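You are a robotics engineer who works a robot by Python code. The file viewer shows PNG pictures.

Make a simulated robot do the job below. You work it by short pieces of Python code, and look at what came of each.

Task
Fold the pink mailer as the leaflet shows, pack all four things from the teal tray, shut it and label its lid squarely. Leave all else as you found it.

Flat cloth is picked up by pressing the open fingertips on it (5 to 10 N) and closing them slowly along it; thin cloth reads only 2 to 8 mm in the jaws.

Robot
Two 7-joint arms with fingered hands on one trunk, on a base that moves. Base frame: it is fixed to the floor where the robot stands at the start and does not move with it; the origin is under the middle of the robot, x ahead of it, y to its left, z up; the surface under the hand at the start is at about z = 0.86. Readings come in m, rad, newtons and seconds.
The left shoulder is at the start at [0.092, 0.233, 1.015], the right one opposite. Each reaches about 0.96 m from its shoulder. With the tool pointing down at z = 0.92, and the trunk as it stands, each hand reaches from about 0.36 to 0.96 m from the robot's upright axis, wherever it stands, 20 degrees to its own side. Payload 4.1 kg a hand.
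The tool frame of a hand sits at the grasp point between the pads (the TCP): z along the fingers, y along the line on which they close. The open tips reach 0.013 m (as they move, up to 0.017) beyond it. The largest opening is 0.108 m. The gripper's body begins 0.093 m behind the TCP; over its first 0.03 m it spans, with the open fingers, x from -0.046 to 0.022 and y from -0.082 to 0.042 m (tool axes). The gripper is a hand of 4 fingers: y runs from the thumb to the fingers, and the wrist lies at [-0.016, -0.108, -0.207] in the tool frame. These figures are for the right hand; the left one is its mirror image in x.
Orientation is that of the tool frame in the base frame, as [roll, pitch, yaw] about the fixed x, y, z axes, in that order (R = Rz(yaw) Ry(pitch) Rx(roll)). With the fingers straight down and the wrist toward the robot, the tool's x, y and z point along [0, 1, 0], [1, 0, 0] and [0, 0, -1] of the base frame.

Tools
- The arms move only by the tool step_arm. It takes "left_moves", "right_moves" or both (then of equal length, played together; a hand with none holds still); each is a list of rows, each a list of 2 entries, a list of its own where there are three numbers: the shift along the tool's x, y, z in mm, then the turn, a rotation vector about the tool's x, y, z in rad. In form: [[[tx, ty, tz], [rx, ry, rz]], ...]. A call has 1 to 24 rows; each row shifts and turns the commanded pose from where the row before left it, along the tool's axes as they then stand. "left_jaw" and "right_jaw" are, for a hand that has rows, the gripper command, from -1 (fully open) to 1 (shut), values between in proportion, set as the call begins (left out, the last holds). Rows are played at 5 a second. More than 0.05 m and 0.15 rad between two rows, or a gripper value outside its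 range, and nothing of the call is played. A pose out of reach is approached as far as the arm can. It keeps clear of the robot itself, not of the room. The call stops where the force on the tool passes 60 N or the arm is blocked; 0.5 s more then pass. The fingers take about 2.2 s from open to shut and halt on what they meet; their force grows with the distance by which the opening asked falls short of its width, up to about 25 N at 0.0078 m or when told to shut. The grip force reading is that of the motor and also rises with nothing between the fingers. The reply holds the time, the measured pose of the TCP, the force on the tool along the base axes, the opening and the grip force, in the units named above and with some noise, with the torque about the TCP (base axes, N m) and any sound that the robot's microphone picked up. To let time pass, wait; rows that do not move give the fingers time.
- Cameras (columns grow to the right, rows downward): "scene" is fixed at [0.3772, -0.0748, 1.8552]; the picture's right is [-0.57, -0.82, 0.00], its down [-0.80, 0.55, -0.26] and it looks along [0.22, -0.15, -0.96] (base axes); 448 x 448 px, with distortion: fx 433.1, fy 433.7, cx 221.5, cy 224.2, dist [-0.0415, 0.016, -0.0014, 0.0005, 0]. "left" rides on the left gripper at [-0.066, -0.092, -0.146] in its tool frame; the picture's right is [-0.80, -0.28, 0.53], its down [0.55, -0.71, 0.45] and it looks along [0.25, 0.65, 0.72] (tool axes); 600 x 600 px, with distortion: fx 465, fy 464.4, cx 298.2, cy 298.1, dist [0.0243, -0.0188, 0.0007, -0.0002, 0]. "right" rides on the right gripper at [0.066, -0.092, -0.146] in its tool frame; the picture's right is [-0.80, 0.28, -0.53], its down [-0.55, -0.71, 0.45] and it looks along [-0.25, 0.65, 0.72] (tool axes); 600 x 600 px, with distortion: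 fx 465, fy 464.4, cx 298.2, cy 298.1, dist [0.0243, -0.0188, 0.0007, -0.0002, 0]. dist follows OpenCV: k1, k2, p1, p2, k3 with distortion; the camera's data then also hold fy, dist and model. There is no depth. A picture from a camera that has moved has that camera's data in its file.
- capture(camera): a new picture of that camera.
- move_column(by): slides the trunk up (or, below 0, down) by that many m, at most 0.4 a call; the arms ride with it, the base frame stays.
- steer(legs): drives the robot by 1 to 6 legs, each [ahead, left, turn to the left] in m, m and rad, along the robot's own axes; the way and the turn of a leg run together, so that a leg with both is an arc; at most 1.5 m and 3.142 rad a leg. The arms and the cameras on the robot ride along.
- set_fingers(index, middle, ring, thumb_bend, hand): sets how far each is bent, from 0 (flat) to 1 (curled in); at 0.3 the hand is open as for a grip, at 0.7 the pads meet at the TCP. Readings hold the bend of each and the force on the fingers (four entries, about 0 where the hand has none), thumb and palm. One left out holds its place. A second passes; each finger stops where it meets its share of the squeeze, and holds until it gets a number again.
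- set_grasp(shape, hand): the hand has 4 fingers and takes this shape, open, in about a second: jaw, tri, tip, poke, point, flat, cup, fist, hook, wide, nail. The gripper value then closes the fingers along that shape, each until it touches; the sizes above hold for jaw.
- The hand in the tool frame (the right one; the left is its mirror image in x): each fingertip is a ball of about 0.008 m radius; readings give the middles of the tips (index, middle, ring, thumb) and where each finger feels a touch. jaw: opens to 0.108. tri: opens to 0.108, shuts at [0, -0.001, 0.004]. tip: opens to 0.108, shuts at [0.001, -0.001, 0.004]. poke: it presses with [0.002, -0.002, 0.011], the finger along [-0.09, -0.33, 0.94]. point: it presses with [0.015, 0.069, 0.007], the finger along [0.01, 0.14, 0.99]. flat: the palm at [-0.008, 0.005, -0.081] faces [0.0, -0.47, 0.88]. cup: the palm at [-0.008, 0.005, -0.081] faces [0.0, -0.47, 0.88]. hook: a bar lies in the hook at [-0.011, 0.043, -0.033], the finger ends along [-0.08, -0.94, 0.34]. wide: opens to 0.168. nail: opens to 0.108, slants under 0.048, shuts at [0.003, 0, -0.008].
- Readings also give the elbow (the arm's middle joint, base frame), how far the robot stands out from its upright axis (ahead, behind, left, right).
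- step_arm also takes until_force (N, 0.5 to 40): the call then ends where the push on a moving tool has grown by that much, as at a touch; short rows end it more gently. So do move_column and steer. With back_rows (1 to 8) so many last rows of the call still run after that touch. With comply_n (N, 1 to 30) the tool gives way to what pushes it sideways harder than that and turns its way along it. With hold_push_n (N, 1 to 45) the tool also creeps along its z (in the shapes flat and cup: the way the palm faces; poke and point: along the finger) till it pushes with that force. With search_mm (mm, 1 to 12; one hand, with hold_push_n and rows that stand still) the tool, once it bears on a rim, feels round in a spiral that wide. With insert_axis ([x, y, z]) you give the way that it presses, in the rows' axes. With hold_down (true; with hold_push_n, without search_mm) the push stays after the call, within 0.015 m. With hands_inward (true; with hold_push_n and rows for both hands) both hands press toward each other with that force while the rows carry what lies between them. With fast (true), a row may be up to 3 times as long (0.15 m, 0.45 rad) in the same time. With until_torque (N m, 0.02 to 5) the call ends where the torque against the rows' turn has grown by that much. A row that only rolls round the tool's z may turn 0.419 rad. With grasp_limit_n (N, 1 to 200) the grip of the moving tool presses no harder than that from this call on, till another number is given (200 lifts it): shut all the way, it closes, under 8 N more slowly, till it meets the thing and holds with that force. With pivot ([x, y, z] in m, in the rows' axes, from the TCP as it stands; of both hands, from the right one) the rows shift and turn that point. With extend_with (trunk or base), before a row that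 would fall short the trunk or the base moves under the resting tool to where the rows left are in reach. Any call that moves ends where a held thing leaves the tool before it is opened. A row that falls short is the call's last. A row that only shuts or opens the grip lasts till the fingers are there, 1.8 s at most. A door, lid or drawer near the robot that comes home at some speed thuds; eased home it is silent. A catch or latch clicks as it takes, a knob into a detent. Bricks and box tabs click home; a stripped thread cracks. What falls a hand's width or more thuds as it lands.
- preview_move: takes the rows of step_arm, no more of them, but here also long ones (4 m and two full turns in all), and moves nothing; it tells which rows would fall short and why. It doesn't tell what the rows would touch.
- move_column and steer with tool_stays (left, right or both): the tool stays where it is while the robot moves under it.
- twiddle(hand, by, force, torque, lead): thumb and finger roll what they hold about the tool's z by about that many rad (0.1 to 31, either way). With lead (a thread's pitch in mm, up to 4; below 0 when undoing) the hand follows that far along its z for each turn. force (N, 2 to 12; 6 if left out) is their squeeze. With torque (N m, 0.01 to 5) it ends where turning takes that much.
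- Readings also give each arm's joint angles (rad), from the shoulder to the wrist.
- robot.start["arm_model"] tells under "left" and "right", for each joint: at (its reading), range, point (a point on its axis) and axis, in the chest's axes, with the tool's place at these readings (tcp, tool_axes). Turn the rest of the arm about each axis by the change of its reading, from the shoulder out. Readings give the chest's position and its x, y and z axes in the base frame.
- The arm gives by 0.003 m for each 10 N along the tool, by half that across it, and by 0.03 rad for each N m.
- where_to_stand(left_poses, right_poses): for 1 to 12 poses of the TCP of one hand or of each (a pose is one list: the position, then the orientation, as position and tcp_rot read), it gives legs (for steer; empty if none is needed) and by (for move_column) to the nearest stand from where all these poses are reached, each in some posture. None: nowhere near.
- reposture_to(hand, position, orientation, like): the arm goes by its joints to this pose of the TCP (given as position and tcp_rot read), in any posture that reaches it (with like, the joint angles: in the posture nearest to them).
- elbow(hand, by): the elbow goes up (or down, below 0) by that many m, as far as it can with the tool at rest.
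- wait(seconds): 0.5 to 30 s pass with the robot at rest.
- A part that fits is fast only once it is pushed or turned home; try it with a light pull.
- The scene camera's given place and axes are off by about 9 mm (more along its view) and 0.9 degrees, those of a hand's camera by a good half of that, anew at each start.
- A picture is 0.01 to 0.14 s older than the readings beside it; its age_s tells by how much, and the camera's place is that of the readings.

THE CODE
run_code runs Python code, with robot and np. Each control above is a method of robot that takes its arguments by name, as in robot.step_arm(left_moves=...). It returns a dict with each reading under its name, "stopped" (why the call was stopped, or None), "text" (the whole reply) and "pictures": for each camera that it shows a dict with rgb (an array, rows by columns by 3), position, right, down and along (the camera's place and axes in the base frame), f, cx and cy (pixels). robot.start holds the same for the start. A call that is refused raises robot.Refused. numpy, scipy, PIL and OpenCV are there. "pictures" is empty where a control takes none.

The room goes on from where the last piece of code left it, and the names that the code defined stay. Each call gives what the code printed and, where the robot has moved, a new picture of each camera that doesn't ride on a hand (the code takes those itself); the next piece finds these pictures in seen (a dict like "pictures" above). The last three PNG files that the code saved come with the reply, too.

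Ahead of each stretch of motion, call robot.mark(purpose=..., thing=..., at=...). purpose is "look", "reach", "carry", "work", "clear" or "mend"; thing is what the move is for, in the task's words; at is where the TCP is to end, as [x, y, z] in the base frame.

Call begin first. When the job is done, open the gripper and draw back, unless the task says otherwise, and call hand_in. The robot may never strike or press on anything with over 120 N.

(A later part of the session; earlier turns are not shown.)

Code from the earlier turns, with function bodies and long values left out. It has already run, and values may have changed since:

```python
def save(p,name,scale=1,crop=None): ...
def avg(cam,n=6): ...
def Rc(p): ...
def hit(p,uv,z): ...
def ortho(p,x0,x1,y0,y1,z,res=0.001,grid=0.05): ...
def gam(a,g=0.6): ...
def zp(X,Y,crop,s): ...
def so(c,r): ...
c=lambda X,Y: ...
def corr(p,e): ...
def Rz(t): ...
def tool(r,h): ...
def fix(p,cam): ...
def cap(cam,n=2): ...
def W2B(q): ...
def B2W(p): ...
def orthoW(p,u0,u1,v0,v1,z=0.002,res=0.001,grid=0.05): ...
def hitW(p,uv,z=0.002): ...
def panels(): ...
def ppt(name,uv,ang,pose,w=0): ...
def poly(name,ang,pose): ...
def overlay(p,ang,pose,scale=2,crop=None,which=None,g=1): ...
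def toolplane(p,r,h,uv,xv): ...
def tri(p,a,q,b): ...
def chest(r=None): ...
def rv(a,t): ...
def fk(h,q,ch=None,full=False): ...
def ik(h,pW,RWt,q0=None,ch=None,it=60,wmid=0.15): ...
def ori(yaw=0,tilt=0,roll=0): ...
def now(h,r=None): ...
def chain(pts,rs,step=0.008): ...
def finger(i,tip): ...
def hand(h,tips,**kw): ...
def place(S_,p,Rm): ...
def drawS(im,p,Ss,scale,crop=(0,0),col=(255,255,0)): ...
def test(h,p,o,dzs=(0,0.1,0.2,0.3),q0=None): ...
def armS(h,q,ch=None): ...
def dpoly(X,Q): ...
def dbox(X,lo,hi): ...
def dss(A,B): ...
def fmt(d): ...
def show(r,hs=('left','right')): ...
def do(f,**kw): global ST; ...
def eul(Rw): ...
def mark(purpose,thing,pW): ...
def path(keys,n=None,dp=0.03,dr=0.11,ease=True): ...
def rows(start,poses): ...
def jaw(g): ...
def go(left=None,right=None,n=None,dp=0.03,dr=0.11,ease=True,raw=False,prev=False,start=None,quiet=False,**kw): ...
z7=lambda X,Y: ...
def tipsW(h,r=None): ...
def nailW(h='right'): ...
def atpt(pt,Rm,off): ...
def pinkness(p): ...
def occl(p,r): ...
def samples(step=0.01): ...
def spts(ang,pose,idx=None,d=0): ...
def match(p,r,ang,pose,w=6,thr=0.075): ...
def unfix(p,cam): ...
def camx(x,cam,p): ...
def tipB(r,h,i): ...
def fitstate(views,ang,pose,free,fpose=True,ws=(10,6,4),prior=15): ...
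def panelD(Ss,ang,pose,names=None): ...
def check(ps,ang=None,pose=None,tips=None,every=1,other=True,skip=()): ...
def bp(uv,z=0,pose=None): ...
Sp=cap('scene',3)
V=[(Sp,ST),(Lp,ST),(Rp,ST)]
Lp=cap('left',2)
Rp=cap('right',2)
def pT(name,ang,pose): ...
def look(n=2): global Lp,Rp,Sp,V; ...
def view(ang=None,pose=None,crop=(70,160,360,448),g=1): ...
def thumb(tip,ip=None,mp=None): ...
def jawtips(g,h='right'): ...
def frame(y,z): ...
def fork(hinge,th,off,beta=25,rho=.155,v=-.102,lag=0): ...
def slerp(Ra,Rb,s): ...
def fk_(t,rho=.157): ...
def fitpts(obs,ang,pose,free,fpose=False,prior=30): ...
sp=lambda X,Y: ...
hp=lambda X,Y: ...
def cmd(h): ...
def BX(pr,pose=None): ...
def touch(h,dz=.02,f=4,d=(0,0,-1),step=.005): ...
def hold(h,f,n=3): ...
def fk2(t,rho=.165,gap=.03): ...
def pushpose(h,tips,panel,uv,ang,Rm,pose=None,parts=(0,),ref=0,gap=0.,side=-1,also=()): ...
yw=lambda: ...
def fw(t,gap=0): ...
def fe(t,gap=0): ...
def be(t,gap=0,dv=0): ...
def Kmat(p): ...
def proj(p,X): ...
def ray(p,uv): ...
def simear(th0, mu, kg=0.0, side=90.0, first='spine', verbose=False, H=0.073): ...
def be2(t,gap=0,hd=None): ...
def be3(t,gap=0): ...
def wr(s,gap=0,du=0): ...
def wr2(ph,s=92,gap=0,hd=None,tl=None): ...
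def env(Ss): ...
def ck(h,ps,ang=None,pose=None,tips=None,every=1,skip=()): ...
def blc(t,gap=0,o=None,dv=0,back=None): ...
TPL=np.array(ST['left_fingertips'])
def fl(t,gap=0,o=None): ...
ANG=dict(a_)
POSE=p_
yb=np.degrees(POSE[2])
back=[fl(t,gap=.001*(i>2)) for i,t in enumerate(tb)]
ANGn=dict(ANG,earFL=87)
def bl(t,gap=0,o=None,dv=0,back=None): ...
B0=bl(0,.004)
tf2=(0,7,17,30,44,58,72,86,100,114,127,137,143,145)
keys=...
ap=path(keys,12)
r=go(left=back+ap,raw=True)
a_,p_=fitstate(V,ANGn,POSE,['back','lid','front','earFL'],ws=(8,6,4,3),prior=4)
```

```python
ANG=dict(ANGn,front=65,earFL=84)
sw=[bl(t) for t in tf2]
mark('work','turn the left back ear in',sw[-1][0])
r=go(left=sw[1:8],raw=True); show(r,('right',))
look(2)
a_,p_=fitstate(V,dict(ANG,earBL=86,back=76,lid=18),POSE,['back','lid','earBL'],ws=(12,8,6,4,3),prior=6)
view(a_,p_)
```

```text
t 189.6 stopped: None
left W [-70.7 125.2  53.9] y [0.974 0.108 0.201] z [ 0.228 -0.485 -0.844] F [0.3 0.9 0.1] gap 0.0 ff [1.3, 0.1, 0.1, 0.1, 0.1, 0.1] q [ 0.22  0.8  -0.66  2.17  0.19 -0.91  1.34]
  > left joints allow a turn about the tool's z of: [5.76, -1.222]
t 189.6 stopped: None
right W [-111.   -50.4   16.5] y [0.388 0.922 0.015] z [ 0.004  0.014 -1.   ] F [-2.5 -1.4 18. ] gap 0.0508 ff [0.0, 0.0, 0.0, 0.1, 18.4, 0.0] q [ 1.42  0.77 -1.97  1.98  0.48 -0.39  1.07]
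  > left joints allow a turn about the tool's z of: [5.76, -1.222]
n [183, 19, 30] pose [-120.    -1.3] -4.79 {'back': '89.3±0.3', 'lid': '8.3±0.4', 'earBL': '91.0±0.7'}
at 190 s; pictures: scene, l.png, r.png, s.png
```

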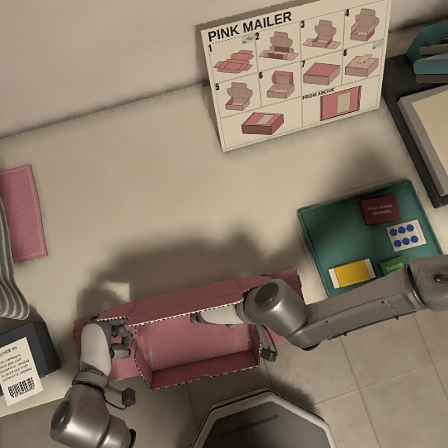

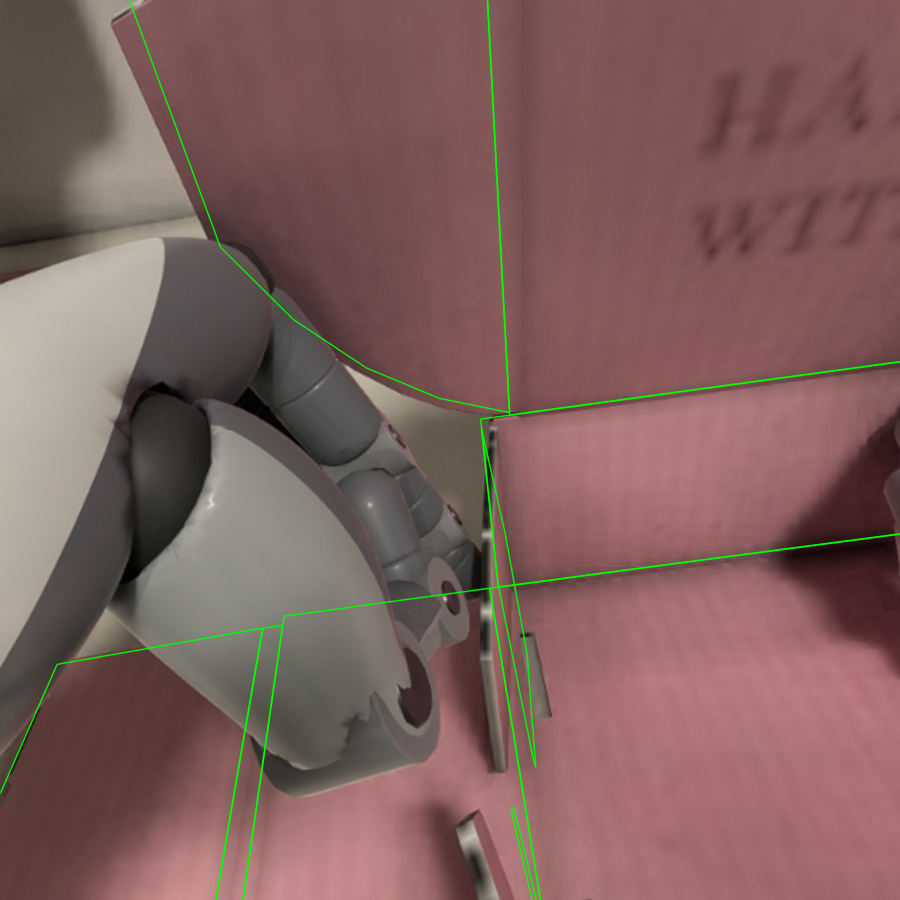

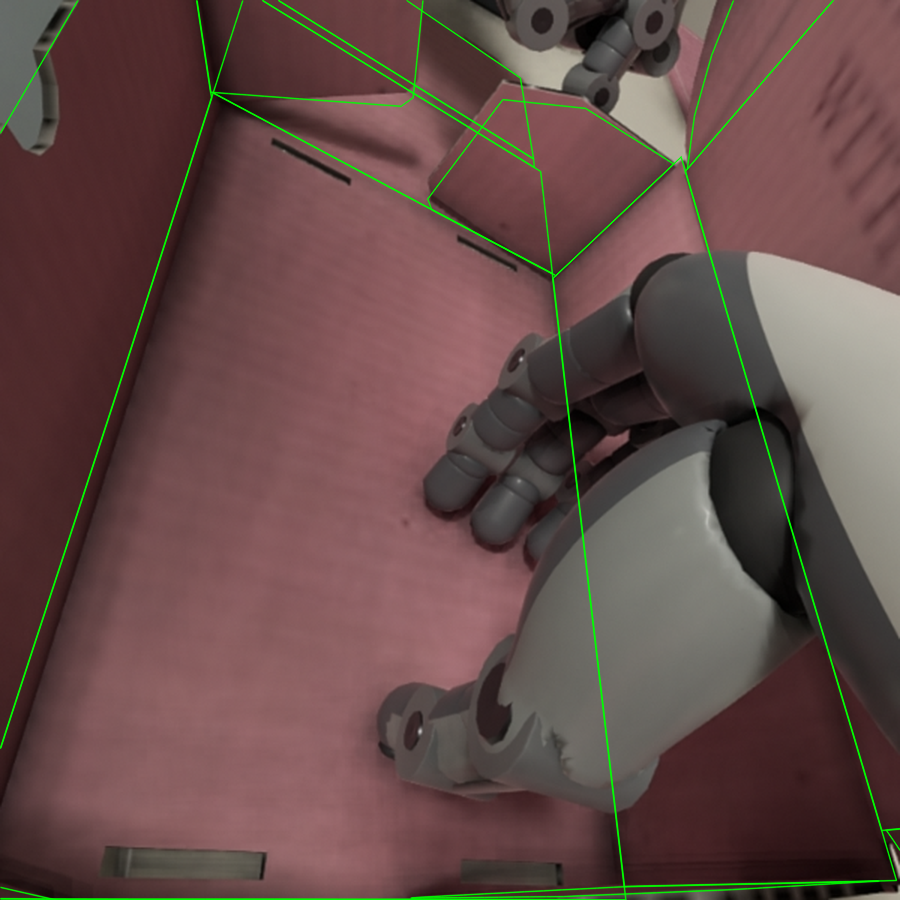

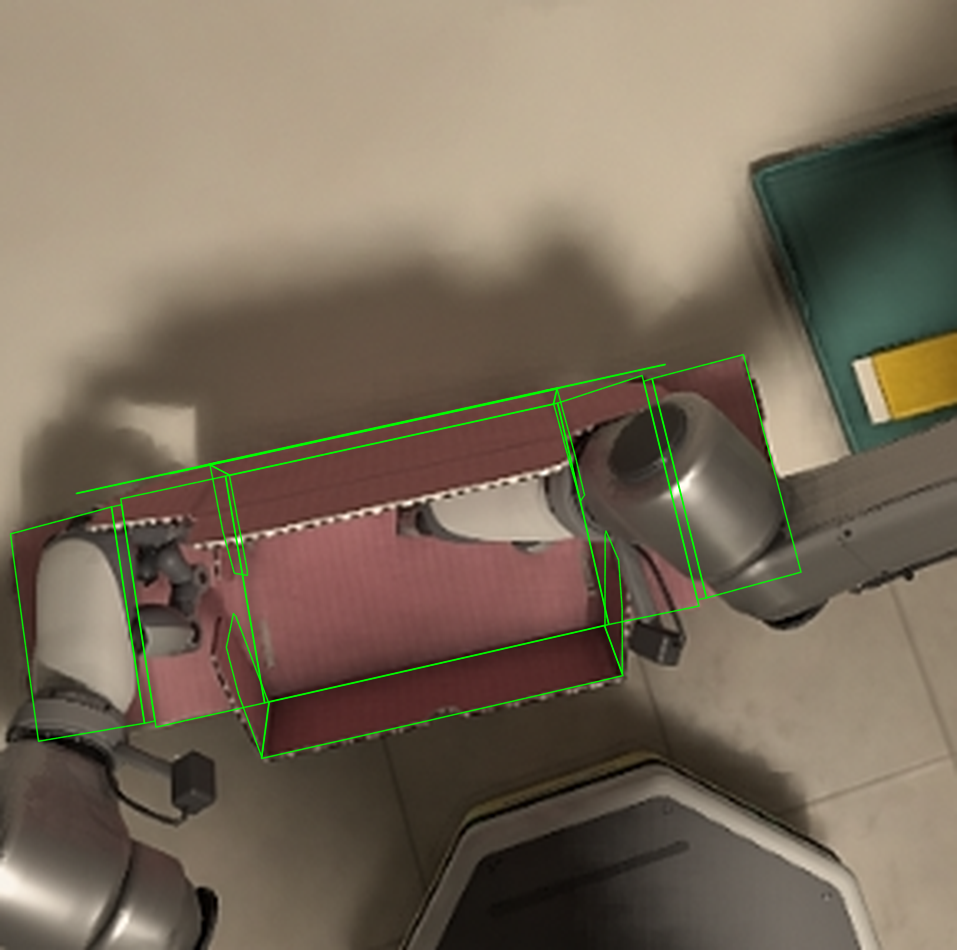

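```python
obs=[(Sp,'tuck',(.359,.082),sp(222,542)),(Sp,'dustL',(.2629,.169),sp(88,527)),(Lp,'dustL',(.2629,.169),hp(112,22)),(Rp,'earBL',(.1297,.183),hp(503,80)),(Rp,'back',(.148,.114),hp(680,160)),(Lp,'earBL',(.1297,.183),hp(486,655))]
a_,p_=fitpts(obs,dict(ANG,back=88,lid=18,earBL=82),POSE,['back','lid','earBL'])
a_,p_=fitstate(V,dict(a_,earFL=75),POSE,['back','lid','earBL','earFL'],ws=(4,3),prior=3)
ANG=dict(a_); print(now('left')[0])
def bl2(t,back,gap=0):
    return pushpose('left',TPL,'earBL',(np.interp(t,[80,140],[.122,.112]),np.interp(t,[80,120],[.155,.162])),dict(ANG,earBL=t,back=back),ori(4+yb,np.interp(t,[80,140],[14,12]),-30),gap=gap,parts=(0,),ref=0)
tb2=(84,96,109,122,133,141,145); bk=[np.interp(t,[80,145],[ANG['back'],82]) for t in tb2]
sw=[bl2(t,b) for t,b in zip(tb2,bk)]
ck('left',sw,[dict(ANG,earBL=t,back=b) for t,b in zip(tb2,bk)])
view(ANG,POSE)
```

```text
res [-2.3  0.  -1.   0.4 -1.6 -0.2  0.3  1.3  0.6 -0.  -0.2 -0.2] pose [-119.8   -2.6] -4.99 {'back': np.float64(89.4), 'lid': np.float64(18.8), 'earBL': np.float64(82.2)}
n [96, 31, 29] pose [-120.    -1.8] -4.91 {'back': '89.1±0.3', 'lid': '16.6±0.8', 'earBL': '81.7±0.4', 'earFL': '76.2±0.6'}
[-0.0707  0.1252  0.0539]
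0 [-74 126  51] e0 m0.36  [idx:earBL 4] [idx:dustL 9] [thb:earBL 10] [thb:earFL 11] [body:dustL 11] LR 112
1 [-78 118  50] e0 m0.35 table 39 [idx:earBL 4] [thb:earFL 4] LR 103
2 [-80 107  49] e0 m0.34 table 38 [idx:earBL 4] [thb:earFL 3] LR 92
3 [-80  95  48] e0 m0.35 table 37 [idx:earBL 4] [mid:dustL 12] [thb:earFL 9] LR 81
4 [-75  87  46] e0 m0.36 table 36 [idx:earBL 3] [mid:dustL 8] LR 73
5 [-72  81  45] e0 m0.38 table 35 [idx:earBL 3] [mid:dustL 6] [mid:earBL 9] LR 68
6 [-70  79  45] e0 m0.38 table 35 [idx:earBL 2] [mid:dustL 4] [mid:back 7] LR 66
at 190 s; pictures: l.png, r.png, s.png
```

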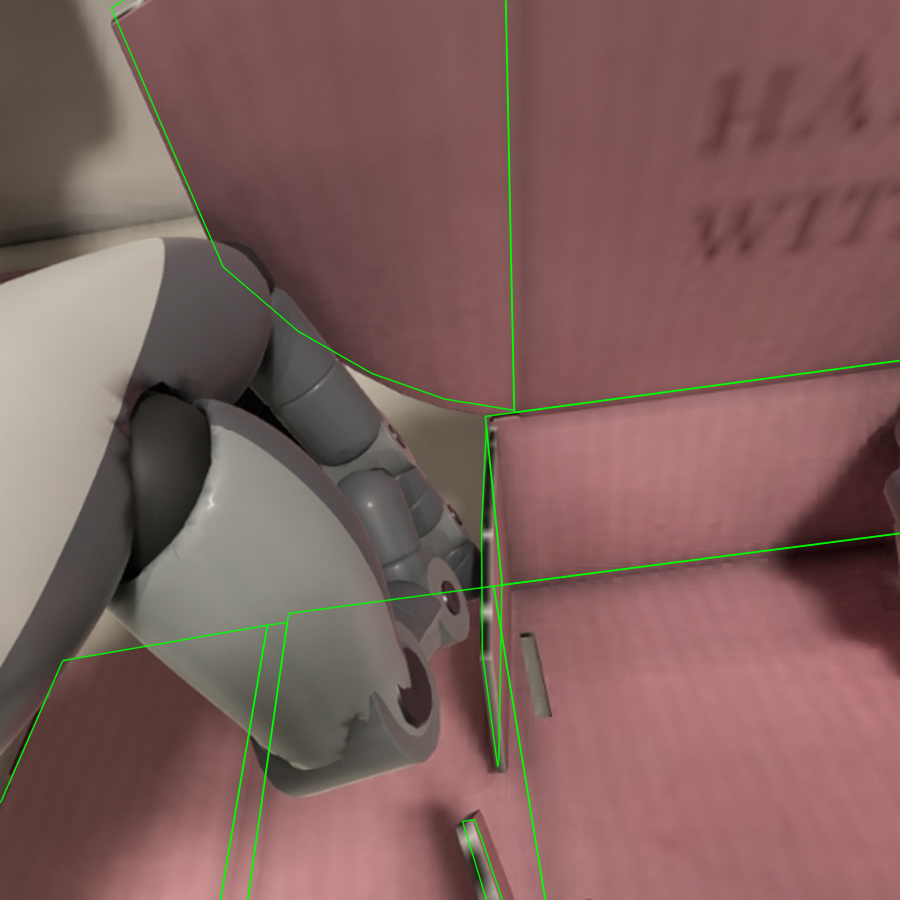

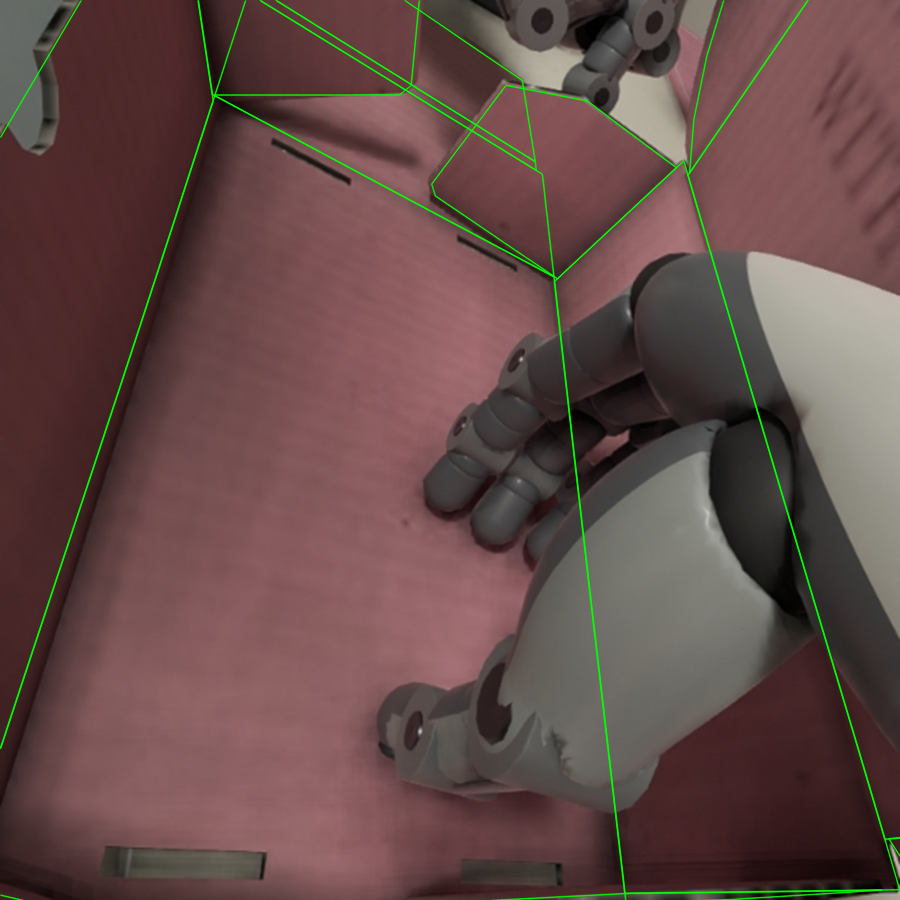

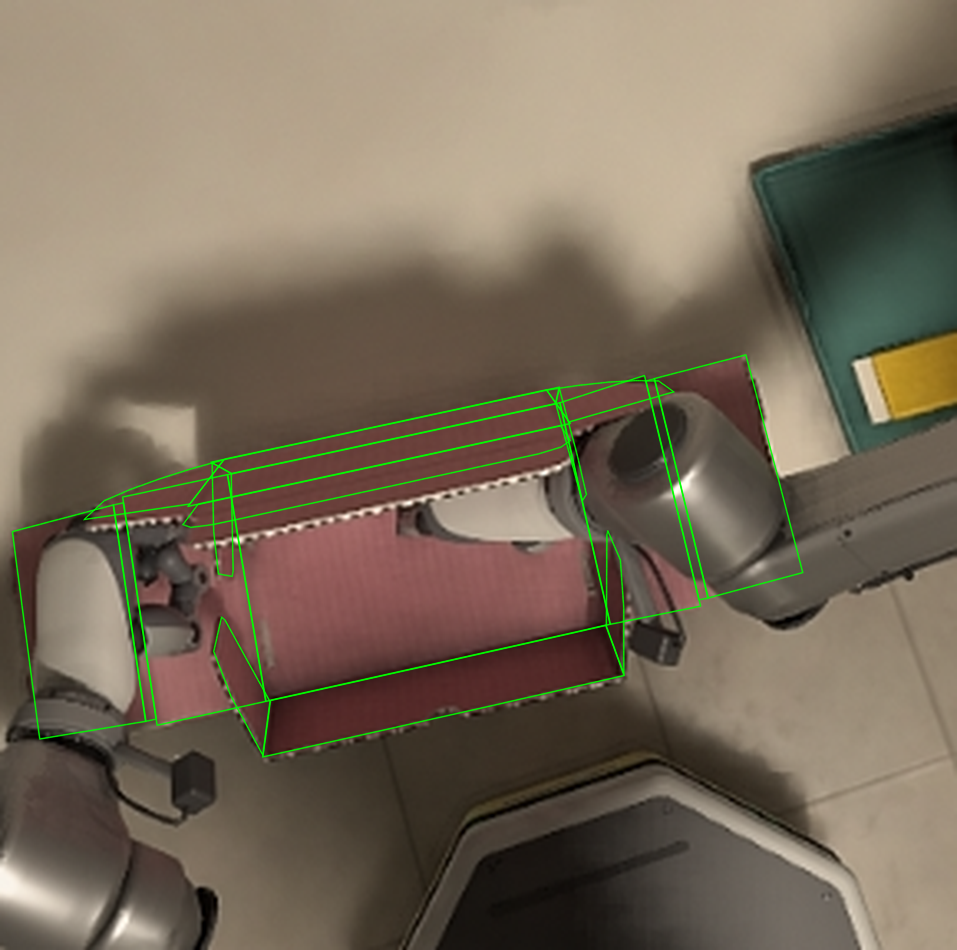

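```python
ANG['lid']=19.5
sw2=[(p+[du,0,0],Rm) for (p,Rm),du in zip(sw,(.002,.004,.005,.004,.001,0,0))]
r=go(left=sw2[1:],raw=True); show(r,('right',))
look(2)
a_,p_=fitstate(V,dict(ANG,earBL=143,back=82),POSE,['back','lid','earBL','earFL'],ws=(12,8,6,4,3),prior=6)
view(a_,p_)
```

```text
t 191.3 stopped: None
left W [-71.7  78.1  46.4] y [0.98  0.082 0.182] z [ 0.199 -0.497 -0.845] F [-0.2 -0.1  0.3] gap 0.0 ff [0.6, 0.0, 0.1, 0.0, 0.1, 0.0] q [ 0.27  0.7  -0.72  2.15  0.16 -0.97  1.34]
  > left joints allow a turn about the tool's z of: [5.934, -1.222]
t 191.3 stopped: None
right W [-111.1  -50.5   16.7] y [0.388 0.922 0.015] z [ 0.004  0.014 -1.   ] F [-0.8 -1.1 19.4] gap 0.0501 ff [0.0, 0.0, 0.0, 0.0, 18.3, 0.1] q [ 1.42  0.77 -1.97  1.98  0.48 -0.39  1.07]
  > left joints allow a turn about the tool's z of: [5.934, -1.222]
n [196, 2, 29] pose [-120.1   -2.7] -4.97 {'back': '82.9±0.2', 'lid': '15.2±0.3', 'earBL': '143.1±0.6', 'earFL': '74.6±1.4'}
at 191 s; pictures: scene, l.png, r.png, s.png
```

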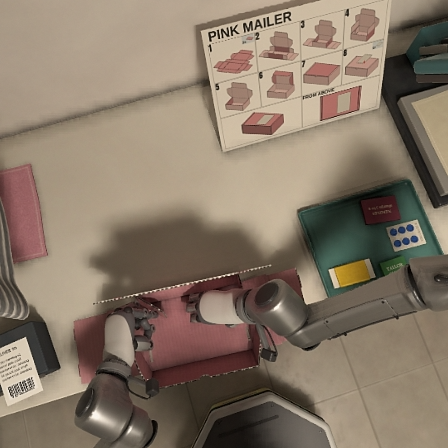

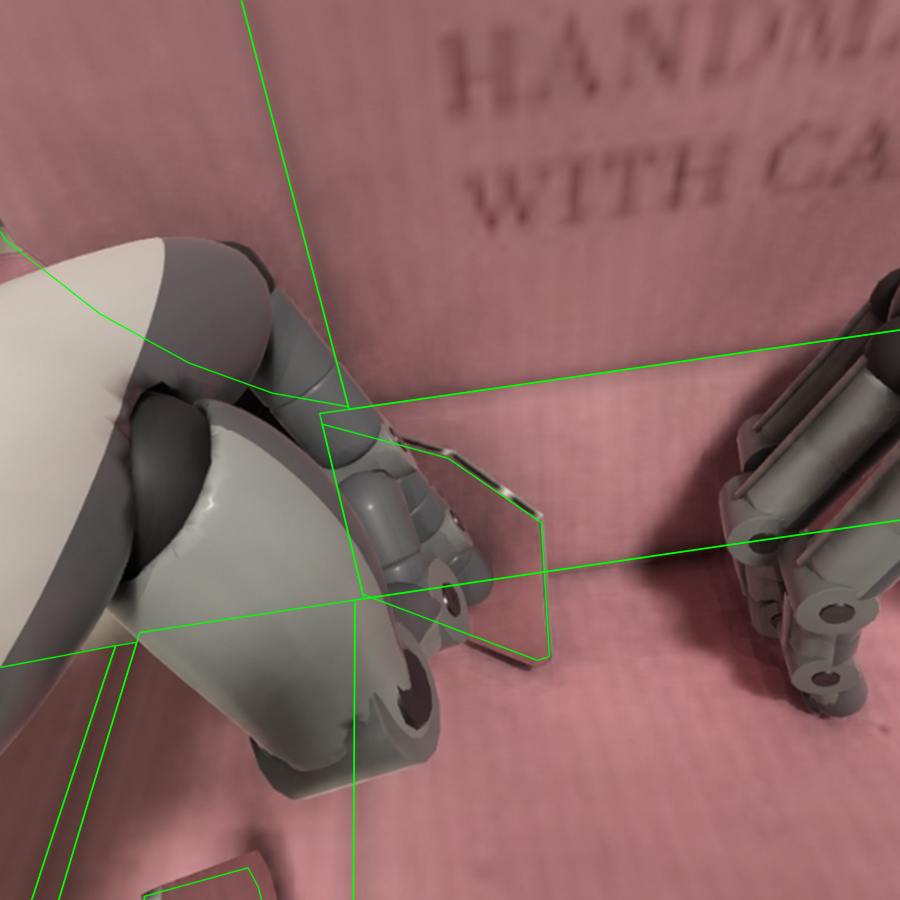

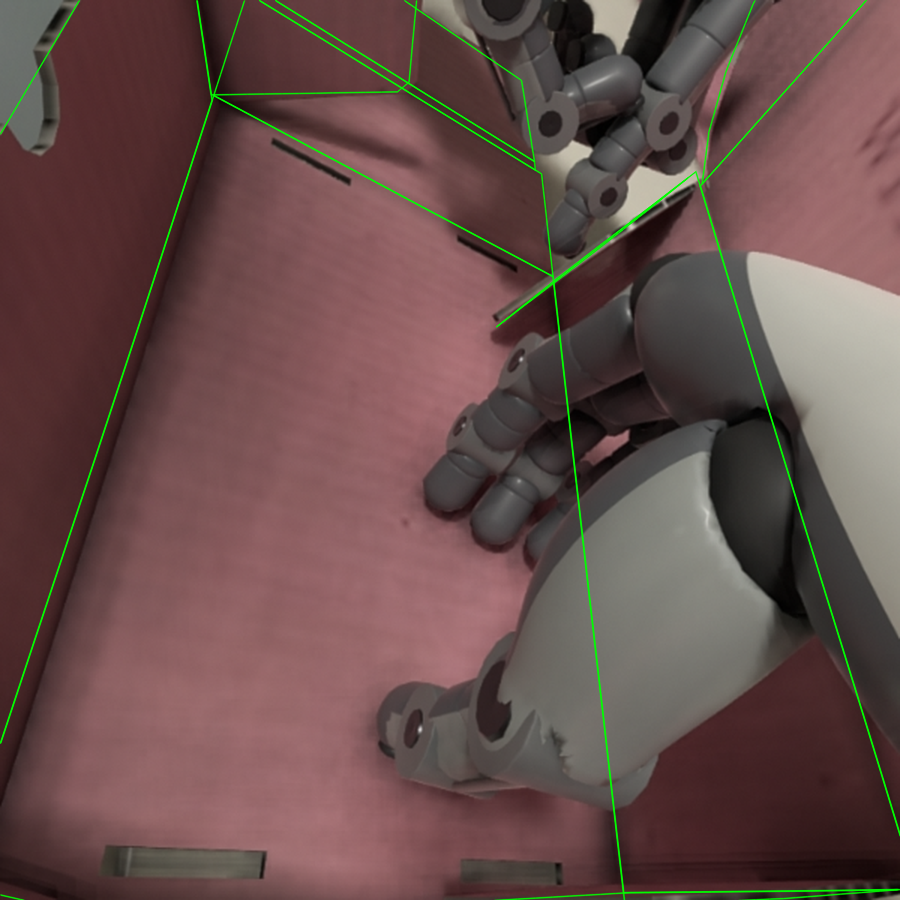

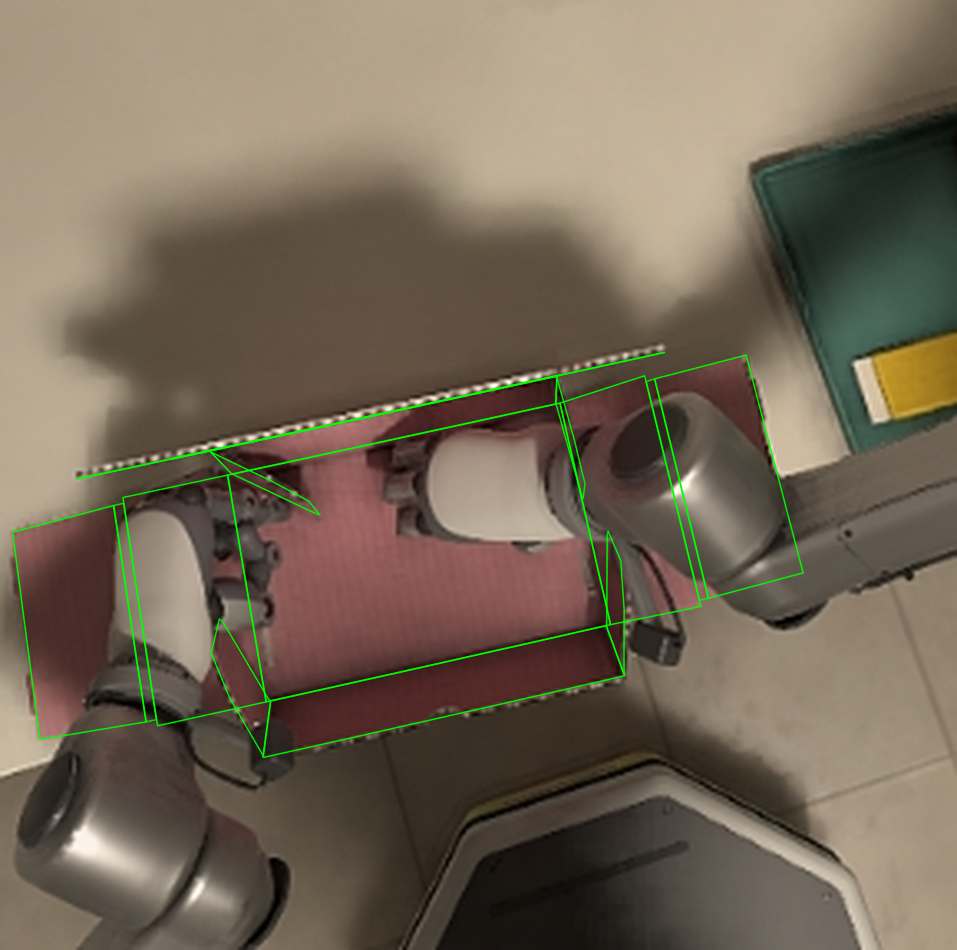

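```python
ANG=dict(a_)
bk=[sw2[4],sw2[3],sw2[2],sw2[1],sw2[0]]
p,Rm=sw2[0]
bk+=[(p+[.001,.010,.001],Rm),(p+[-.002,.02,.006],ori(0,16,-26)),(p+[-.008,.026,.016],ori(0,18,-22))]
ck('left',bk,[dict(ANG,back=88,lid=19,earBL=t) for t in(133,122,109,96,84,80,80,80)])
mark('clear','left back ear',bk[-1][0])
r=go(left=bk,raw=True); show(r,('right',))
look(2)
a_,p_=fitstate(V,dict(ANG,earBL=82,back=85,lid=18),POSE,['back','lid','earBL','earFL','front'],ws=(12,8,6,4,3),prior=6)
view(a_,p_)
```

```text
0 [-74  87  46] e0 m0.37 table 37 [idx:earBL -1] [idx:dustL 4] [mid:dustL 0] [mid:back 8] [body:dustL 4] LR 71
1 [-76  95  48] e0 m0.36 table 38 [idx:earBL -0] [idx:dustL 6] [mid:dustL 3] [body:dustL 6] LR 79
2 [-75 107  49] e0 m0.36 table 39 [idx:earBL 1] [idx:dustL 7] [mid:dustL 6] [thb:earFL 8] [body:dustL 7] LR 91
3 [-74 118  50] e0 m0.36  [idx:earBL 2] [idx:dustL 7] [mid:dustL 11] [thb:earFL 7] [body:dustL 7] LR 101
4 [-72 126  51] e0 m0.36  [idx:earBL 2] [idx:dustL 6] [thb:earBL 10] [thb:earFL 12] [body:dustL 8] LR 110
5 [-71 136  52] e0 m0.36  [idx:dustL 7] [idx:earBL 9] LR 120
6 [-74 146  57] e0 m0.33  LR 129
7 [-80 152  67] e0 m0.29  LR 134
t 193.4 stopped: None
left W [-80.3 153.9  65.1] y [0.95  0.119 0.288] z [ 0.311 -0.355 -0.881] F [-0.1 -0.8  0.2] gap 0.0 ff [0.0, 0.0, 0.0, 0.0, 0.1, 0.0] q [ 0.18  0.82 -0.65  2.23  0.05 -1.    1.32]
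  > left joints allow a turn about the tool's z of: [5.76, -1.222]
t 193.4 stopped: None
right W [-111.   -49.2   17. ] y [0.391 0.92  0.016] z [ 0.005  0.015 -1.   ] F [-1.4 -1.8 19.3] gap 0.0507 ff [0.0, 0.1, 0.1, 0.0, 18.5, 0.0] q [ 1.42  0.77 -1.97  1.97  0.48 -0.39  1.07]
  > left joints allow a turn about the tool's z of: [5.76, -1.222]
n [129, 27, 19] pose [-120.3   -4.9] -4.82 {'back': '76.0±0.7', 'lid': '31.7±1.1', 'earBL': '71.9±0.6', 'earFL': '75.9±0.5', 'front': '65.4±0.5'}
at 193 s; pictures: scene, l.png, r.png, s.png
```

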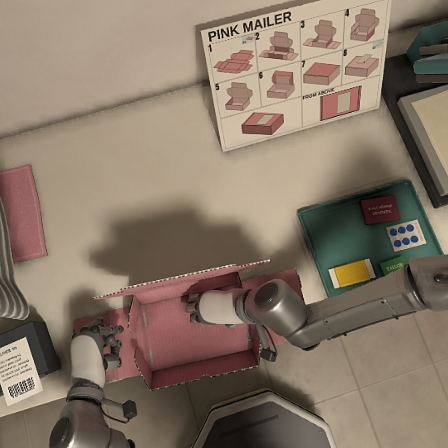

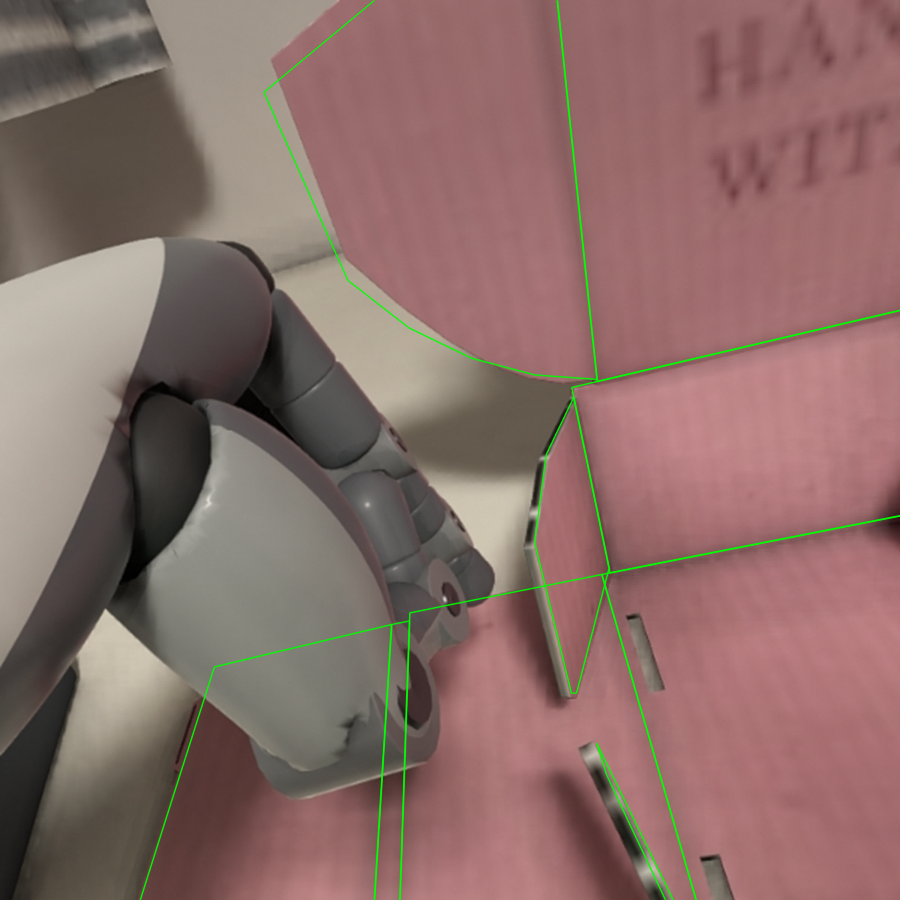

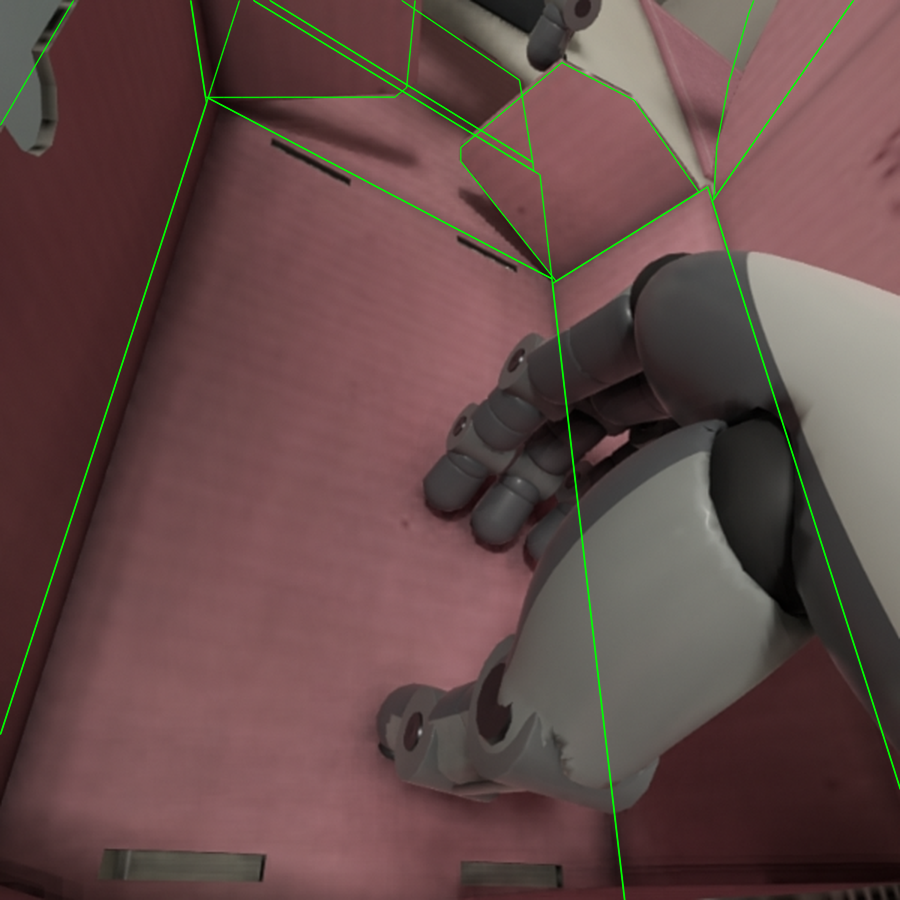

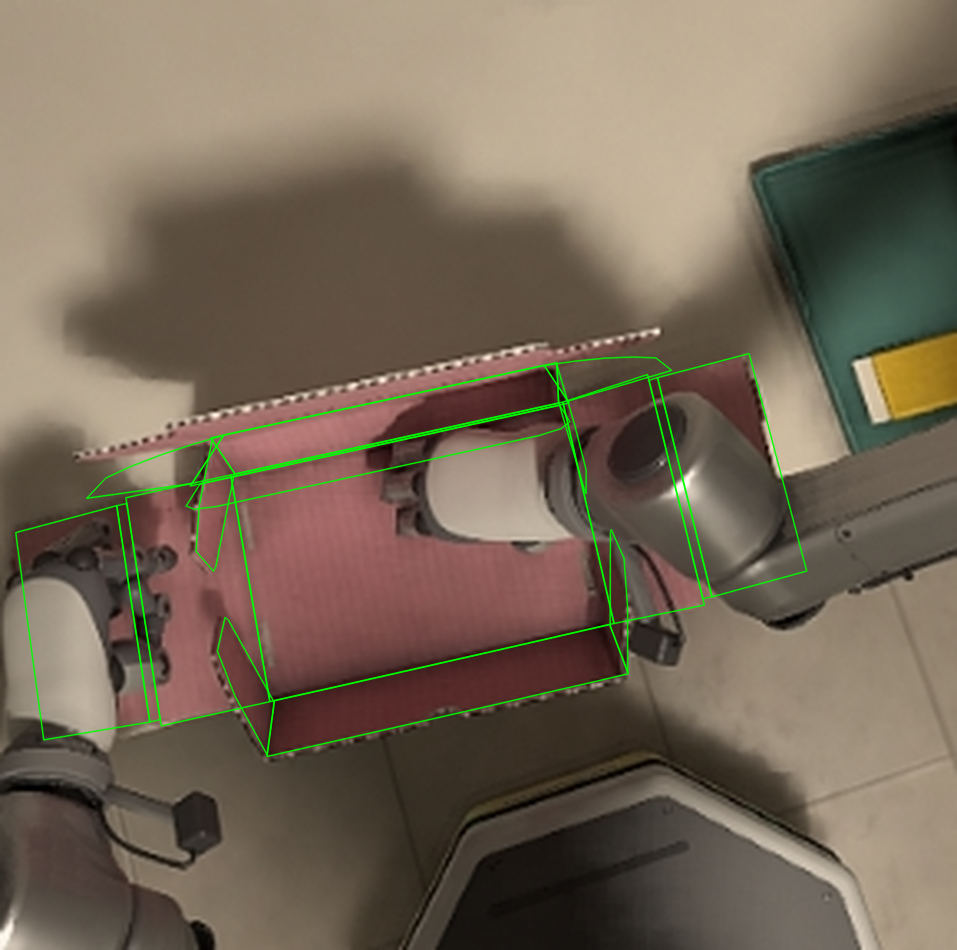

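```python
ANG=dict(a_,lid=19,back=76.5); POSE=[-.120,-.003,np.radians(-4.92)]; yb=np.degrees(POSE[2])
TW=np.array([[-.009,.096,-.016],[.010,.096,-.016],[.028,.094,-.02],[.012,-.09,-.017]])
TWf=TW.copy(); TWf[3]=[.003,-.036,.003]
RWh=ori(10+yb,2,-35)
def eartop(name,d,ang,pose=None):
    pose=POSE if pose is None else pose
    h=.1445-(.1445-.1428)*d/.043; s=1 if name[3]=='B' else -1; t=1 if name[4]=='L' else -1
    return ppt(name,(s*h,t*(.114+d)),ang,pose)
def W2b(p,pose=None):
    pose=POSE if pose is None else pose; return Rz(-pose[2])@(np.array(p)-np.r_[pose[:2],0])
Af=dict(ANG,back=90,front=90,earBL=84)
for hd in(8,12,16):
  for tl in(0,5):
    R_=ori(hd+yb,tl,-35); c=eartop('earBL',.036,Af)+[0,-.003,.0075]; p=c-R_@TWf[0]
    print(hd,tl,[(W2b(p+R_@t)*1e3).round() for t in TWf])
print(W2b(eartop('earBL',.036,ANG)).round(4),W2b(eartop('earBL',.036,Af)).round(4))
```

```text
8 0 [array([ 40., 115.,  77.]), array([ 38., 130.,  66.]), array([ 34., 147.,  59.]), array([-90.,  95.,  54.])]
8 5 [array([ 40., 115.,  77.]), array([ 38., 130.,  66.]), array([ 34., 147.,  58.]), array([-87.,  89.,  45.])]
12 0 [array([ 40., 115.,  77.]), array([ 37., 130.,  66.]), array([ 32., 146.,  59.]), array([-88.,  86.,  54.])]
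12 5 [array([ 40., 115.,  77.]), array([ 37., 130.,  66.]), array([ 31., 146.,  58.]), array([-85.,  80.,  45.])]
16 0 [array([ 40., 115.,  77.]), array([ 36., 130.,  66.]), array([ 30., 146.,  59.]), array([-86.,  77.,  54.])]
16 5 [array([ 40., 115.,  77.]), array([ 36., 130.,  66.]), array([ 29., 145.,  58.]), array([-82.,  72.,  45.])]
[0.0584 0.1252 0.0752] [0.0402 0.1178 0.0691]
at 193 s; pictures: none, as the robot has not moved
```

```python
RWh=ori(8+yb,1,-35)
c0=eartop('earBL',.036,ANG)+[0,-.003,.0075]
PS=(c0+Rz(POSE[2])@[-.016,.03,.022]-RWh@TW[0],RWh); print(PS[0],now('left')[0])
ap=path([now('left'),(np.array([-.105,.160,.078]),ori(3,12,-27)),PS],7)
ck('left',ap,ANG)
for T_ in(jawtips(.0,'left'),jawtips(.05,'left'),jawtips(.108,'left'),TW): ck('left',[PS],ANG,tips=T_)
```

```text
[-0.1599  0.1371  0.0851] [-0.0803  0.1539  0.0651]
0 [-87 157  70] e0 m0.27  LR 137
1 [-97 159  75] e0 m0.23  LR 139
2 [-109  160   79] e0 m0.20  LR 140
3 [-124  157   82] e0 m0.16  LR 139
4 [-138  151   84] e0 m0.13  [idx:earFL 10] LR 137
5 [-150  144   85] e0 m0.11  [idx:earFL 3] LR 134
6 [-160  137   85] e0 m0.10  [idx:earFL -1] LR 131
0 [-160  137   85] e0 m0.10  [idx:earFL 0] [mid:earFL 6] [thb:earFL -1] LR 123
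0 [-160  137   85] e0 m0.10  [thb:earFL 5] LR 118
0 [-160  137   85] e0 m0.10  LR 118
0 [-160  137   85] e0 m0.10  LR 138
at 193 s; pictures: none, as the robot has not moved
```

```python
RWh=ori(8+yb,2,-38)
PS=(np.array([-.135,.168,.078]),ori(6+yb,5,-34))
ap=path([now('left'),PS],5)
ck('left',ap,ANG)
for T_ in(jawtips(.0,'left'),jawtips(.05,'left'),jawtips(.108,'left'),TW): ck('left',[PS],ANG,tips=T_)
P1=(c0+[0,0,.004]-RWh@TW[0],RWh); P2=(eartop('earBL',.036,Af)+[0,-.003,.0075]-RWh@TW[0],RWh)
ck('left',[P1,P1,P2],[ANG,ANG,dict(Af,front=65)],tips=TW)
_=go(left=ap+[P1,P2],raw=True,prev=True)
```

```text
0 [-89 156  67] e0 m0.27  LR 136
1 [-101  159   70] e0 m0.24  LR 139
2 [-114  163   73] e0 m0.21  LR 143
3 [-127  166   76] e0 m0.19  LR 148
4 [-135  168   78] e0 m0.18  LR 152
0 [-135  168   78] e0 m0.18  LR 145
0 [-135  168   78] e0 m0.18  LR 145
0 [-135  168   78] e0 m0.18  LR 150
0 [-135  168   78] e0 m0.18  LR 171
0 [-146  104   66] e0 m0.17  [idx:earBL 4] [mid:earBL 3] [thb:front 11] LR 106
1 [-146  104   66] e0 m0.17  [idx:earBL 4] [mid:earBL 3] [thb:front 11] LR 106
2 [-165   98   56] e0 m0.14  [idx:earBL 0] [mid:earBL 4] LR 95
7 rows every row is in reach
left fingertips at the last pose, as now bent (base frame): [[0.425, 0.055, 0.917], [0.431, 0.097, 0.951], [0.433, 0.117, 0.948], [0.428, 0.081, 0.956]]
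at 193 s; pictures: scene
```

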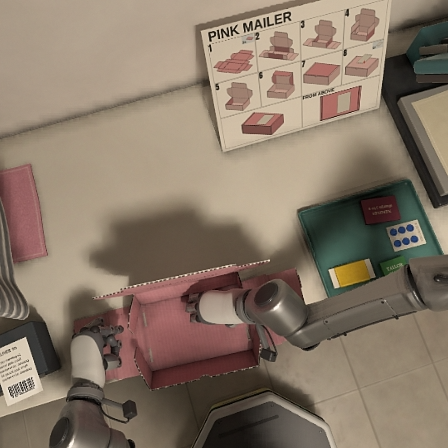

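```python
mark('reach','front and back walls, to hold them upright',P1[0])
r=go(left=ap,raw=True)
r=do(robot.set_grasp,shape='wide',hand='left'); show(r,('left','right')); print(r['left_fingertips']); print(r['text'][:1800])
look(2); view(ANG,POSE)
```

```text
t 194.8 stopped: None
left W [-134.   167.4   81.4] y [0.995 0.07  0.072] z [ 0.099 -0.558 -0.824] F [ 0.7 -0.4 -0.5] gap 0.0 ff [0.0, 0.1, 0.0, 0.0, 0.0, 0.0] q [ 0.11  1.02 -0.55  2.35  0.47 -0.87  1.35]
  > left joints allow a turn about the tool's z of: [6.283, -1.745]
t 195.7 stopped: None
left W [-133.9  167.5   81.4] y [0.995 0.07  0.072] z [ 0.099 -0.558 -0.824] F [-0.2  0.3  0.6] gap 0.1556 ff [0.0, 0.0, 0.0, 0.0, 0.0, 0.0] q [ 0.11  1.02 -0.55  2.35  0.47 -0.87  1.35]
right W [-111.1  -49.5   17.1] y [0.391 0.92  0.016] z [ 0.006  0.014 -1.   ] F [-1.  -1.7 18.5] gap 0.0501 ff [0.0, 0.0, 0.1, 0.0, 18.3, 0.0] q [ 1.42  0.77 -1.97  1.98  0.48 -0.39  1.07]
[[-0.0067, 0.0907, -0.0177], [0.0106, 0.0866, -0.0164], [0.0284, 0.0842, -0.0186], [0.0097, -0.0845, -0.0105]]
time: 195.7
left_position: [0.4773, 0.1171, 0.9414]
left_tcp_rot: [3.054, 0.597, 1.295]
left_force: [-0.1, 0.3, 0.6]
left_ft_torque: [0.0, 0.03, -0.02]
left_finger_gap: 0.1556
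left_grasp_force: 0.1
left_shape: wide
left_bend: [0.13, 0.16, 0.16, 0.0]
left_finger forces: [0.0, 0.0, 0.0, 0.0, 0.0, 0.0]
left_fingertips: [[-0.0067, 0.0907, -0.0177], [0.0106, 0.0866, -0.0164], [0.0284, 0.0842, -0.0186], [0.0097, -0.0845, -0.0105]]
left_joint angles: [0.108, 1.021, -0.55, 2.349, 0.466, -0.866, 1.347]
left_elbow: [0.2025, 0.5518, 1.0556]
right_position: [0.4356, -0.0971, 0.8771]
right_tcp_rot: [3.126, 0.0, 2.443]
right_force: [-1.4, -1.3, 18.5]
right_still pressing with: 18
right_ft_torque: [-0.51, 0.46, -0.02]
right_finger_gap: 0.0501
right_grasp_force: 0.1
right_shape: jaw
right_bend: [0.51, 0.52, 0.52, 0.51]
right_finger forces: [0.0, 0.0, 0.1, 0.0, 18.3, 0.0]
right_fingertips: [[0.0081, 0.033, 0.0036], [-0.0101, 0.0318, 0.0035], [-0.0269, 0.0331, 0.0001], [-0.003, -0.0326, 0.0028]]
right_touch: [-, -, -, [0.0013, -0.0368, 0.0125]]
right_joint angles: [1.421, 0.768, -1.972, 1.976, 0.476, -0.387, 1.072]
right_elbow: [0.2263, -0.4474, 1.2598]
trunk travel left (down, up): [-0.767, 0.173]
robot x, y, heading: [-0.0845, 0.0609, -0.291]
stands out: [0.619, 0.289, 0.638, 0.472]
chest position: [-0.0808, 0.0591, 1.261]
chest axes: [[0.9577, -0.2877, -0.0017], [0.2877, 0.9577, -0.0008], [0.0018, 0.0003, 1.0]]
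at 196 s; pictures: scene, l.png, r.png, s.png
```

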